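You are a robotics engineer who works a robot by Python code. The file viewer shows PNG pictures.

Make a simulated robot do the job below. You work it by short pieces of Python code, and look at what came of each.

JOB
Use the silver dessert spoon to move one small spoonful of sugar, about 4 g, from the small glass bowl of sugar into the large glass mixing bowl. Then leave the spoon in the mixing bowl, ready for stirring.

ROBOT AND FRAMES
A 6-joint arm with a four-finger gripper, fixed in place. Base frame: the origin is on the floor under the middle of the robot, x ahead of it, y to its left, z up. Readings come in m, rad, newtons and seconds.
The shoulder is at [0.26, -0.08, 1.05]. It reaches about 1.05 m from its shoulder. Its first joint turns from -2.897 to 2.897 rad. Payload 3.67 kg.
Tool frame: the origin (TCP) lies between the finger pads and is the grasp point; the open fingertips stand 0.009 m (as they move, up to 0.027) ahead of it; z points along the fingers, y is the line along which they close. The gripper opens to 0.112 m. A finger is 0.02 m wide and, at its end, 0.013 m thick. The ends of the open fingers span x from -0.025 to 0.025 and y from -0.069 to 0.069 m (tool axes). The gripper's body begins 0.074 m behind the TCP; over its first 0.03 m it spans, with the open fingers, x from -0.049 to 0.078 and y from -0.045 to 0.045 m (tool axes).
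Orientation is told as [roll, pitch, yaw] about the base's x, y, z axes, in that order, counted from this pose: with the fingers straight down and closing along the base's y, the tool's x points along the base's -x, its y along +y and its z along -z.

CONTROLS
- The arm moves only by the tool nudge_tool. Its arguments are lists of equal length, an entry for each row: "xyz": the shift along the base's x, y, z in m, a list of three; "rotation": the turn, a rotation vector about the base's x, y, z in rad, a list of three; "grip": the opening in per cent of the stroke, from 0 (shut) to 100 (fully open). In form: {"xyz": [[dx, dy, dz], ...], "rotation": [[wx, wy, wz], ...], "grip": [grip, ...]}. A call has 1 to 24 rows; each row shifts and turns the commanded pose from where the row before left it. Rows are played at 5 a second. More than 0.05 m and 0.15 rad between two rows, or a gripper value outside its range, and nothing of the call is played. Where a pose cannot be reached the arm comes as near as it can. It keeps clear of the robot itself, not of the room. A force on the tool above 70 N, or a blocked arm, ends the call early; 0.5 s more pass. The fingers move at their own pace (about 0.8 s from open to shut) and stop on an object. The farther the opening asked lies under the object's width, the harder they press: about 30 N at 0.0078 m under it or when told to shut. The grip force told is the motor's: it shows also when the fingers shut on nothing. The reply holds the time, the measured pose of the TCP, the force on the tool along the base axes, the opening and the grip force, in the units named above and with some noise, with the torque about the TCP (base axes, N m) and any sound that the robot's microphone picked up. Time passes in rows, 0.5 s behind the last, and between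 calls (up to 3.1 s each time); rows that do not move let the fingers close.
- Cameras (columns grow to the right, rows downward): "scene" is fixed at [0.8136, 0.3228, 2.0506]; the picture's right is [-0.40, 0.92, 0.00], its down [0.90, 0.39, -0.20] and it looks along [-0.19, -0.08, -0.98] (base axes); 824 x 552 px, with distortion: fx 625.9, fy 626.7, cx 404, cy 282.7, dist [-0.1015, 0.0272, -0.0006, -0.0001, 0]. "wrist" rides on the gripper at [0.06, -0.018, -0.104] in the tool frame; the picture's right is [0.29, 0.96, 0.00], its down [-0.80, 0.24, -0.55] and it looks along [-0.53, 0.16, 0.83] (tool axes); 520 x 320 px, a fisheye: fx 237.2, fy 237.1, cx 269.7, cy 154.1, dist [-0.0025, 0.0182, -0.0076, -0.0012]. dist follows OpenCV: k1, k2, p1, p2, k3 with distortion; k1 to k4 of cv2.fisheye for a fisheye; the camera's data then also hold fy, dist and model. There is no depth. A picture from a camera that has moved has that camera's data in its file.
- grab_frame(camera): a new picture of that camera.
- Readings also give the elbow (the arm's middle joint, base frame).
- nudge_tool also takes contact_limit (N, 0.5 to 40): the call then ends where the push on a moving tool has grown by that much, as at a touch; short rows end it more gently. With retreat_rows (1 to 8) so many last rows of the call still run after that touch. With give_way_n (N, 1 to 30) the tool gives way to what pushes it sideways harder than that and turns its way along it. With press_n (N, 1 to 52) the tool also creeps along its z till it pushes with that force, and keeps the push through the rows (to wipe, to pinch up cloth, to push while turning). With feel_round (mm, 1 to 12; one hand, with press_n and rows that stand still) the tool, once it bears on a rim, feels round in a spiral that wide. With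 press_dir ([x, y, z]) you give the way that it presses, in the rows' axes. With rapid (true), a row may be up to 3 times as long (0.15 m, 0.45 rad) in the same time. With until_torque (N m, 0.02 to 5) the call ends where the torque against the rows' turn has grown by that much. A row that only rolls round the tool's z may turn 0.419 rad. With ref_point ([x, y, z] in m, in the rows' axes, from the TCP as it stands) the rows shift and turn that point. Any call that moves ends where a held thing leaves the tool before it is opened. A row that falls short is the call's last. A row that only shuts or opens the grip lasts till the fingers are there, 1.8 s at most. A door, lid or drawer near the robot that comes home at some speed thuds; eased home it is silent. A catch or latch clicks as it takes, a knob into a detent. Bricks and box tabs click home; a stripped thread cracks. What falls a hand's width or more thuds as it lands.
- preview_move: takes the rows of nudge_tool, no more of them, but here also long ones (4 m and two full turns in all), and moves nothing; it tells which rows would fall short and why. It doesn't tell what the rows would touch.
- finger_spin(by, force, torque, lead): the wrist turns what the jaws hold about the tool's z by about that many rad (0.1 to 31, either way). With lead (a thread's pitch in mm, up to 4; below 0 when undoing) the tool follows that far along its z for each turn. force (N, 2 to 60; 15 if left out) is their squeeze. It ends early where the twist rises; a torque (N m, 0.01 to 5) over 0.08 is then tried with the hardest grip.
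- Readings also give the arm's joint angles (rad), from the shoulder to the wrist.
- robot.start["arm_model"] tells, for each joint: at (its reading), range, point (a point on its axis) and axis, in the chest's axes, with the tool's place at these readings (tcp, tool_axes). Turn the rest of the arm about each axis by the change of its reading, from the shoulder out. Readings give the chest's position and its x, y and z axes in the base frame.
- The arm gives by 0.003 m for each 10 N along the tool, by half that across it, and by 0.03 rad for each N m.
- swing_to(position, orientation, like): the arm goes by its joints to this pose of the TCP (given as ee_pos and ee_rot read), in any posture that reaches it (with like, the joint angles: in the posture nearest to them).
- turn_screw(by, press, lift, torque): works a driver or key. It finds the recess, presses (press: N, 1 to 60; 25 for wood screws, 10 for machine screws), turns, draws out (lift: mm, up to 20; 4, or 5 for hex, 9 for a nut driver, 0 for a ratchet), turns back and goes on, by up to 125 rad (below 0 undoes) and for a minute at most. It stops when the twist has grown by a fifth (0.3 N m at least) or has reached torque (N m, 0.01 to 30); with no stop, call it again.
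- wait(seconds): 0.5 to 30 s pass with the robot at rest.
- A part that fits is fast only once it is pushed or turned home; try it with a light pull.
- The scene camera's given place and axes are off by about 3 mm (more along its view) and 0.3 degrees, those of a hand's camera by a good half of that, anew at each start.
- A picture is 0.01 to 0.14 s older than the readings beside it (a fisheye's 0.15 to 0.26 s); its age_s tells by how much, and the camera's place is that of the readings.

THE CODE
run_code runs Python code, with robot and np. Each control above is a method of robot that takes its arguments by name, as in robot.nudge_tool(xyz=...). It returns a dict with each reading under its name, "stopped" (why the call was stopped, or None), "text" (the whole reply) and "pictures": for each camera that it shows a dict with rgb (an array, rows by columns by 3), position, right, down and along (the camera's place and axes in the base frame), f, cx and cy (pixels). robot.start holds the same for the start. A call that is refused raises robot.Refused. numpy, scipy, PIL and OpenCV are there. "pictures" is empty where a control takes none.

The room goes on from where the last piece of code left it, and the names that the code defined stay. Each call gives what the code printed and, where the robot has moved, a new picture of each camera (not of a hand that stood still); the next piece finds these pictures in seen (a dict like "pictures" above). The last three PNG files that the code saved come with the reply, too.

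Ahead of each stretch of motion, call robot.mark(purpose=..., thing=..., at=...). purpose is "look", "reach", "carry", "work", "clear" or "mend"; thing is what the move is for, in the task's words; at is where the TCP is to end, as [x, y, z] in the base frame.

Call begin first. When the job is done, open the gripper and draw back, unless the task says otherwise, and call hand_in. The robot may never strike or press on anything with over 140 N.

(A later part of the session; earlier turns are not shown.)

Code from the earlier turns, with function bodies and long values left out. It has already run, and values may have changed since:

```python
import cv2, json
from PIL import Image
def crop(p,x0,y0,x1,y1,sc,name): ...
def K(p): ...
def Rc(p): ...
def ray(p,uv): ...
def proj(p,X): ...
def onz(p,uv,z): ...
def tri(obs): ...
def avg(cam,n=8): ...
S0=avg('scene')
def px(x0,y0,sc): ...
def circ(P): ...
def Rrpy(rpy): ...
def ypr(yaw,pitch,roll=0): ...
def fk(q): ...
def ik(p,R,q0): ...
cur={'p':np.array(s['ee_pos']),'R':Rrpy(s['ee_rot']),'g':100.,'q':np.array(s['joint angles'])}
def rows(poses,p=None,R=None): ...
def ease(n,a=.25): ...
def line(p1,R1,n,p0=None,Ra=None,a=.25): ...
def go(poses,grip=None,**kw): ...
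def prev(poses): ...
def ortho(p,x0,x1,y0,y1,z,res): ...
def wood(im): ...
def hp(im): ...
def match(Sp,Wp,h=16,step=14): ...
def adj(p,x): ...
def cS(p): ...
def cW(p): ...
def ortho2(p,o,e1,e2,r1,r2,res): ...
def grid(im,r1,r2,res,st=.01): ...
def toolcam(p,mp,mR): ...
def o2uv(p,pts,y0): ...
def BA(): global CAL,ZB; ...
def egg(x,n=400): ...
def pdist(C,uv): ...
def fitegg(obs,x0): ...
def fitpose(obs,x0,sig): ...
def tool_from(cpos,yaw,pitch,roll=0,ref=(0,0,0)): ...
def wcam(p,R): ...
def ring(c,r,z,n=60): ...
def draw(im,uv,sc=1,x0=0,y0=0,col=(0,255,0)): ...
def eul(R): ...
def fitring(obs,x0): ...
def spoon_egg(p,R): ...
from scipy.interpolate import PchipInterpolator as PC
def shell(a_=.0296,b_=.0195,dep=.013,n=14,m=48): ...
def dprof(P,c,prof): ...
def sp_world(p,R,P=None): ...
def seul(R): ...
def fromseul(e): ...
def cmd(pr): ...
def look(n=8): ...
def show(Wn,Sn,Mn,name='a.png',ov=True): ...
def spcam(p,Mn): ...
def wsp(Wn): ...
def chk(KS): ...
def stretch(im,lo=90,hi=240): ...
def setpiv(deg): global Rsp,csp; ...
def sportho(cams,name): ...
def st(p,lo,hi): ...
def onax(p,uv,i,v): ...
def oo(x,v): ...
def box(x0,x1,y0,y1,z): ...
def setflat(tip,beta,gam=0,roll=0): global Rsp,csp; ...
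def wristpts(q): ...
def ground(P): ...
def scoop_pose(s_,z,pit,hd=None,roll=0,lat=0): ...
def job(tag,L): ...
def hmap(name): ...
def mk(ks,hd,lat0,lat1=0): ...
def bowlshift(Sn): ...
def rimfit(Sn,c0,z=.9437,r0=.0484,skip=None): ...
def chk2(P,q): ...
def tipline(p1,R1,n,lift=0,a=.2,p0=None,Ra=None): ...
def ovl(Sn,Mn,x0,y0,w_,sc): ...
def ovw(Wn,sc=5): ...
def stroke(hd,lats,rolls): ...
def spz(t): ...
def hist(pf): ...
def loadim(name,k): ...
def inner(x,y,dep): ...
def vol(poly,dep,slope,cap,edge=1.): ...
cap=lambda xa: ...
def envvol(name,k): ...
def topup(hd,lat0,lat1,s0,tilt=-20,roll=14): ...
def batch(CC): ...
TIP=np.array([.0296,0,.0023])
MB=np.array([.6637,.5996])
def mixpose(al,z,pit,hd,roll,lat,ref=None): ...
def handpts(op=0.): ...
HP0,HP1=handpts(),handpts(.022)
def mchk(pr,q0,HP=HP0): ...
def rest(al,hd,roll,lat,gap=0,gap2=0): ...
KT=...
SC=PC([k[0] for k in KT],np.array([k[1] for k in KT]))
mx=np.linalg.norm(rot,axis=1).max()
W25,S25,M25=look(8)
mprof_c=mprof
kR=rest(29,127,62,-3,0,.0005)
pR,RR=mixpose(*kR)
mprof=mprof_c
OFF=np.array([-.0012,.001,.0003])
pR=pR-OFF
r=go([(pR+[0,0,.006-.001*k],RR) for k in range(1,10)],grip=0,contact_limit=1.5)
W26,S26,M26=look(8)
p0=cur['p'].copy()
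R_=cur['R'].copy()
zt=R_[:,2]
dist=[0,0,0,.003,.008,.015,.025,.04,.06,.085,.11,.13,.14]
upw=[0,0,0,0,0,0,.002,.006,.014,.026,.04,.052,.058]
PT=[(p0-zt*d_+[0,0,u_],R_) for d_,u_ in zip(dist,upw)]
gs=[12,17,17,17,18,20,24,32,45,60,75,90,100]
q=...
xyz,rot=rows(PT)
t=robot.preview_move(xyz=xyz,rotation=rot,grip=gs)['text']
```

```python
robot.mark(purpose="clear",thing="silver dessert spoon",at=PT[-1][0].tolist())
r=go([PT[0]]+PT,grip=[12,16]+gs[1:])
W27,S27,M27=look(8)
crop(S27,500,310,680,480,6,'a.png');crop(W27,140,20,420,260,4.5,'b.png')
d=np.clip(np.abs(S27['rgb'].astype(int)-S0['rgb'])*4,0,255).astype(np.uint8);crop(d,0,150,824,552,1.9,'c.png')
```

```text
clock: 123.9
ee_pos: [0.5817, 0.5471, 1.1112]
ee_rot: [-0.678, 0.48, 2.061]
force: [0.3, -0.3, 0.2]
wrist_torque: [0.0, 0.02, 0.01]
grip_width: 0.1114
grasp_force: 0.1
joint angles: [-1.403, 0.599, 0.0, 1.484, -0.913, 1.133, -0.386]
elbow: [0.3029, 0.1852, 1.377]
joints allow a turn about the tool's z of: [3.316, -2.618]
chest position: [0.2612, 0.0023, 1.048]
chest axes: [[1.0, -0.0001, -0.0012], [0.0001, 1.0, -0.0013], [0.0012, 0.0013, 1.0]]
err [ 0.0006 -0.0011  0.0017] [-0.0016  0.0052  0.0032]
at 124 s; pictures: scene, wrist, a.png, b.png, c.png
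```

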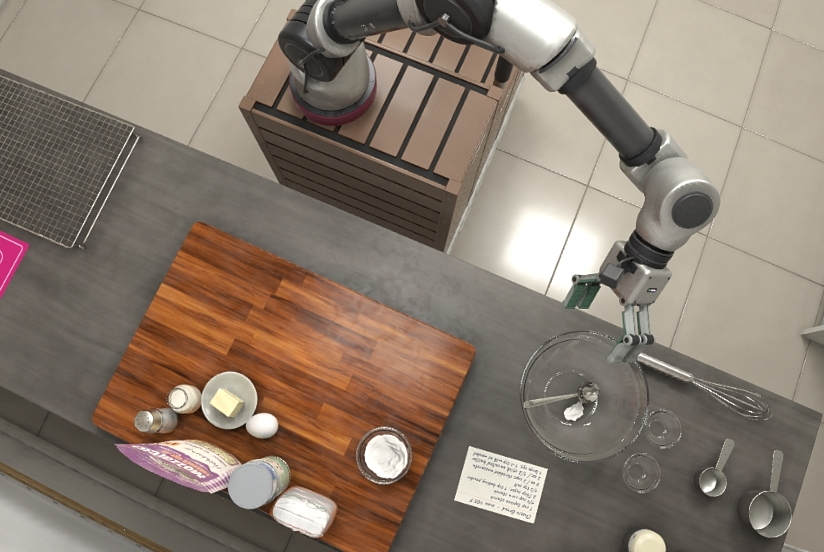

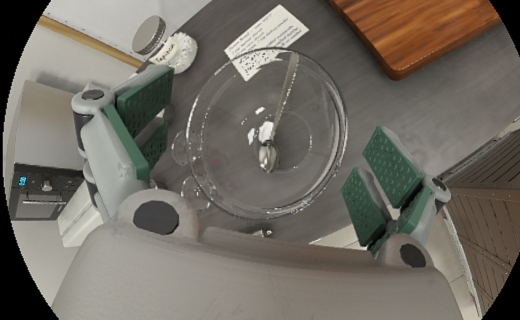

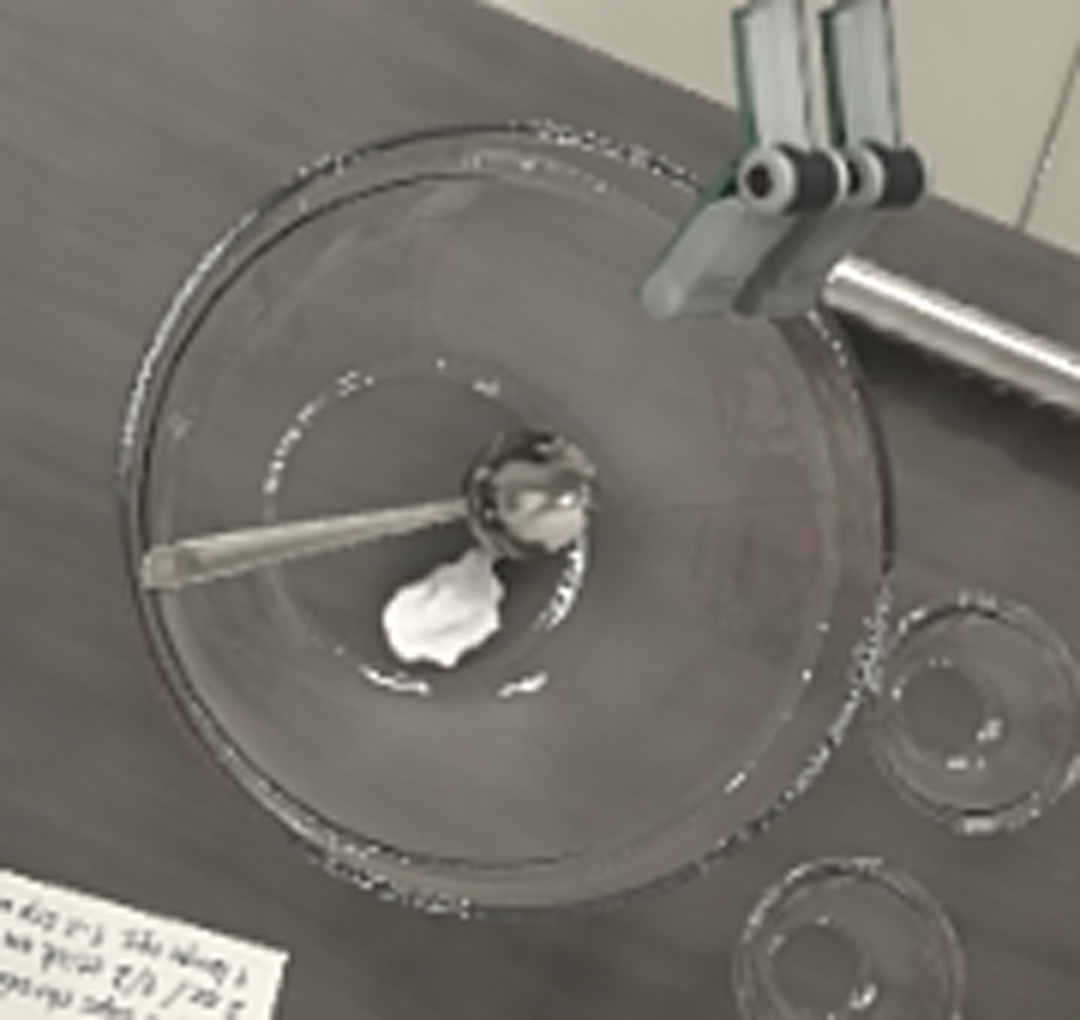

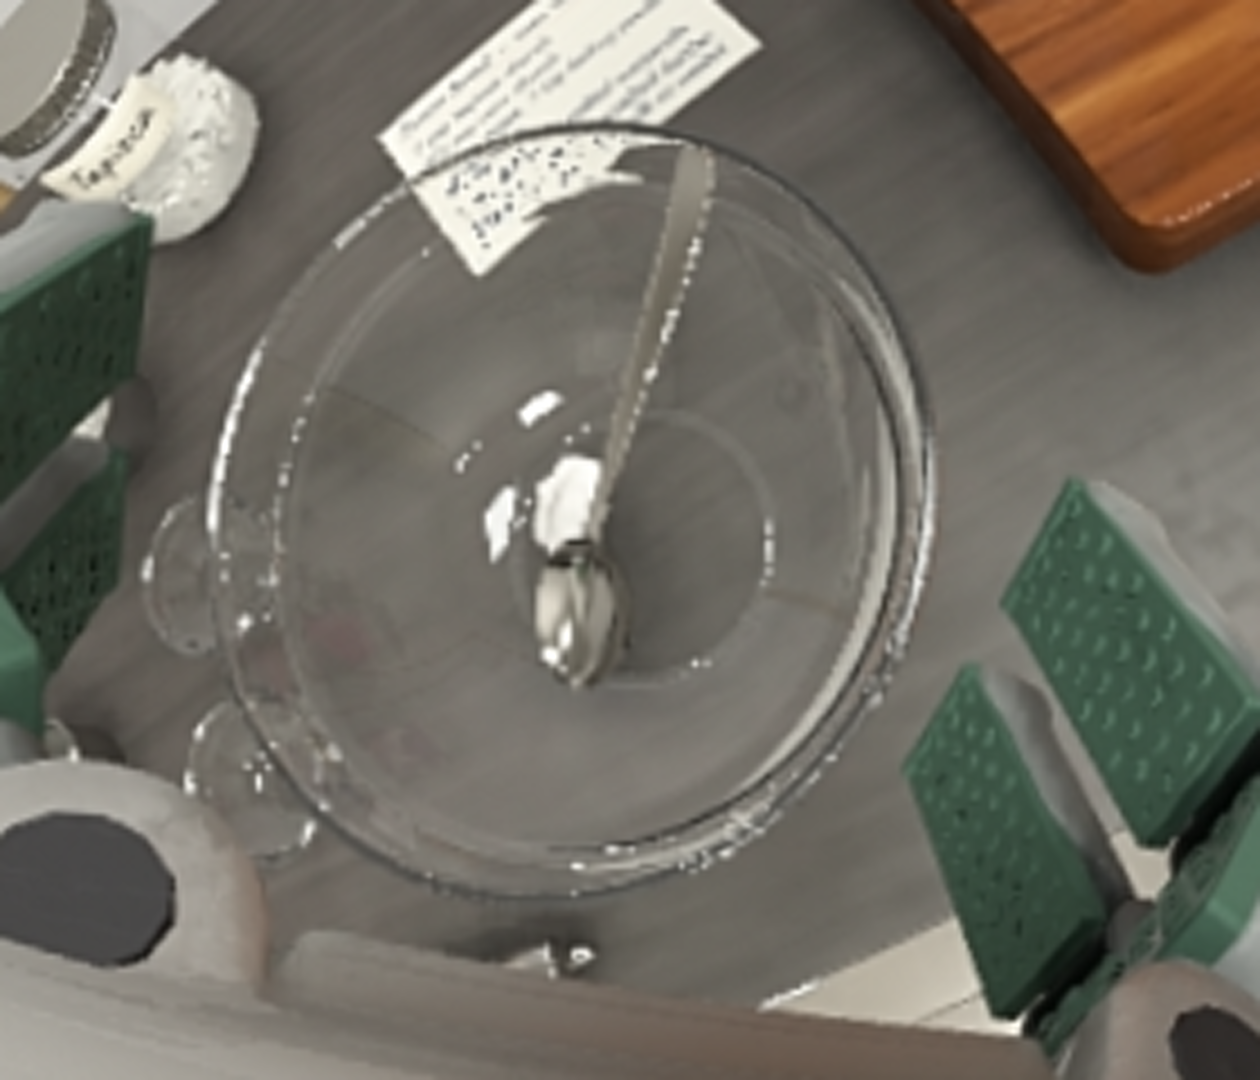

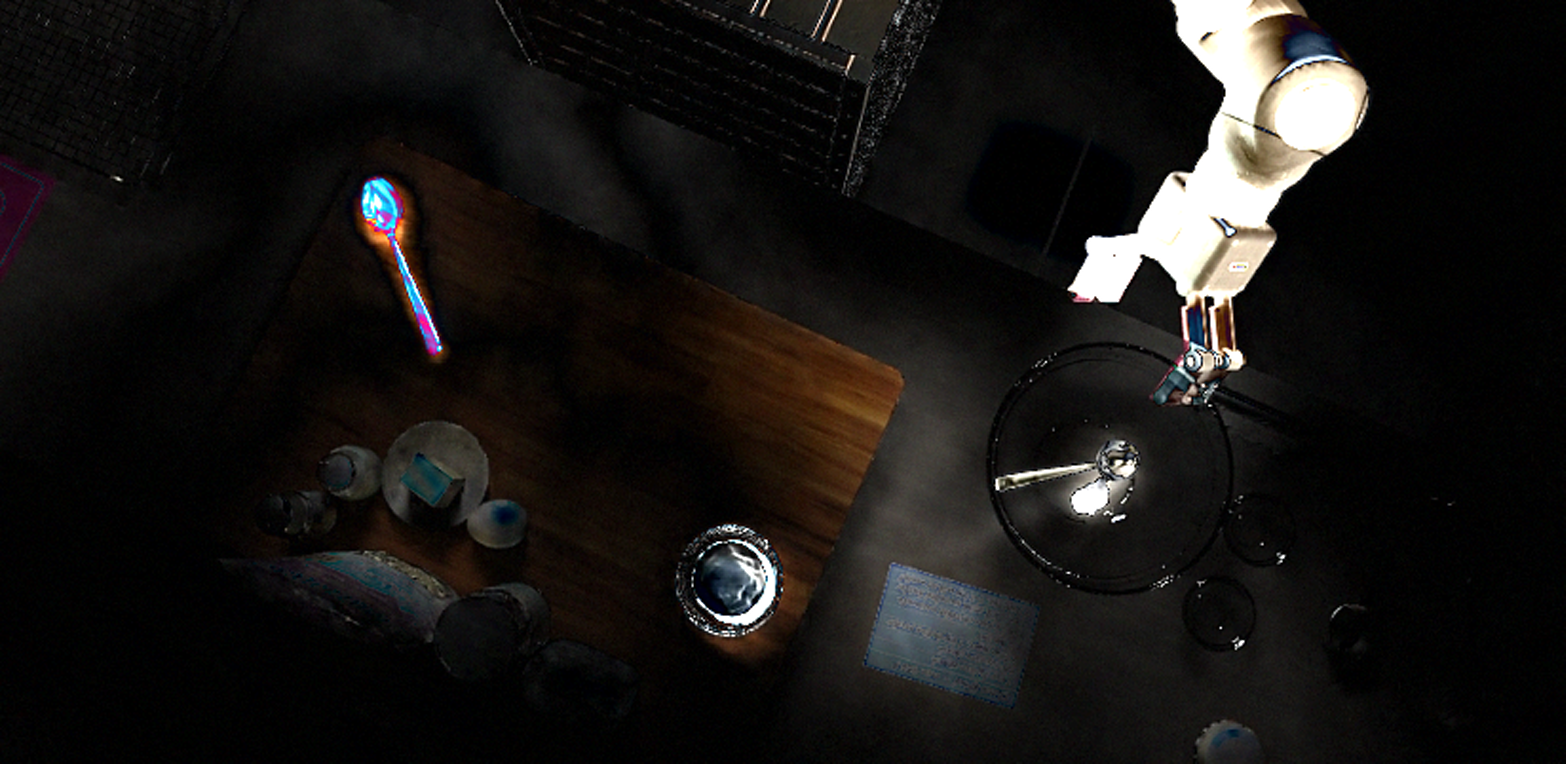

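```python
r=robot.wait(seconds=2);W28,S28,M28=look(8)
print(np.abs(S28['rgb'][370:430,515:610].astype(int)-S27['rgb'][370:430,515:610]).max())
s_=px(500,310,6);w_=px(140,20,4.5)
print('end',tri([(cS(S27),s_(140,572)),(cW(W27),w_(698,145))]),'tip',tri([(cS(S27),s_(597,478)),(cW(W27),w_(578,688))]))
O=ortho(cS(S28),.65,.72,.58,.65,.870,.0002);g=O.astype(float).mean(2);n_,lab,stt,_=cv2.connectedComponentsWithStats((g>160).astype(np.uint8));print('area mm2',np.sort(stt[1:,4])[::-1][:3]*.04)
Image.fromarray(np.hstack([cv2.resize(O,None,fx=2,fy=2),cv2.resize(ortho(cW(W28),.65,.72,.58,.65,.870,.0002),None,fx=2,fy=2)])).save('a.png')
```

```text
17
end (array([0.7221, 0.5052, 0.9659]), [np.float64(0.00016042930104756033), np.float64(0.00016042930104758215)]) tip (array([0.6289, 0.6456, 0.8607]), [np.float64(0.0011350051471667546), np.float64(0.0011350051471667073)])
area mm2 [804.88  56.2   50.84]
at 126 s; pictures: scene, wrist, a.png
```

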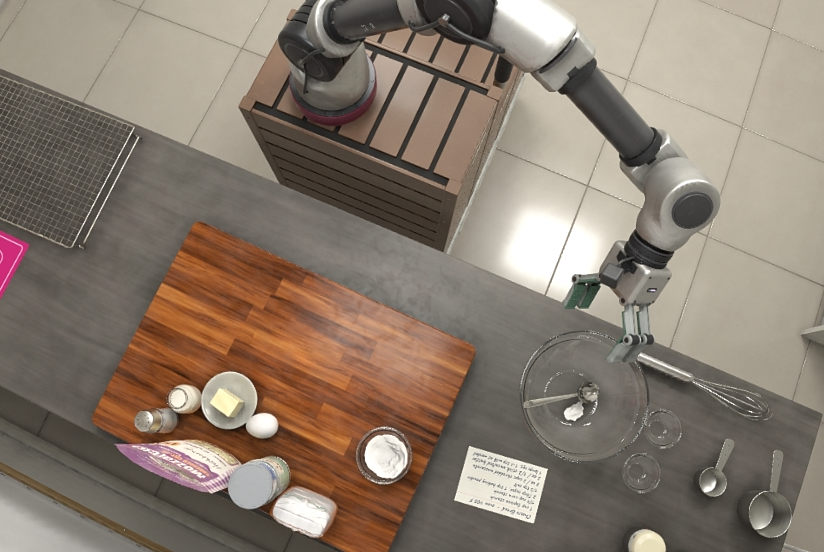

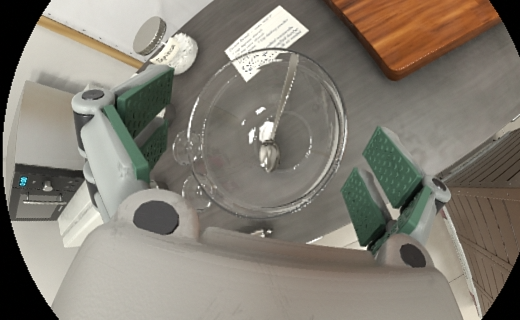

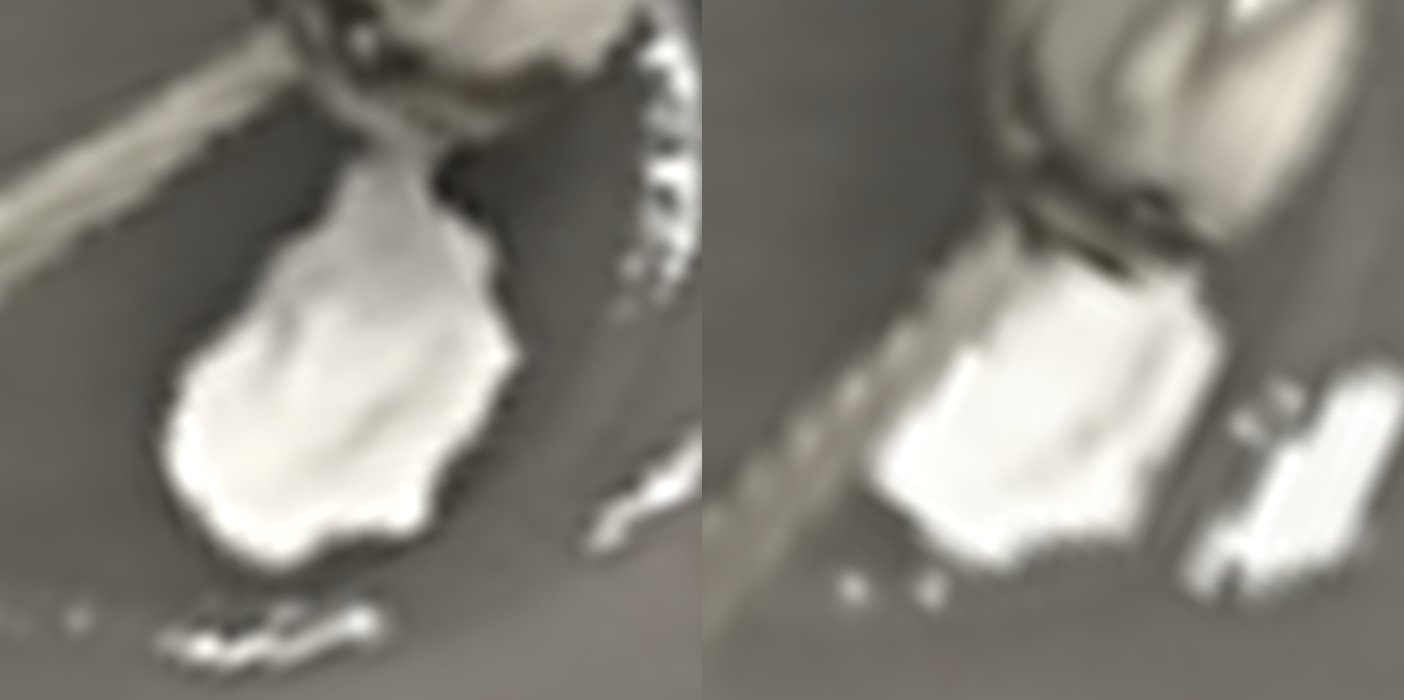

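Request:
hand_in()

```text
Handed in.
```

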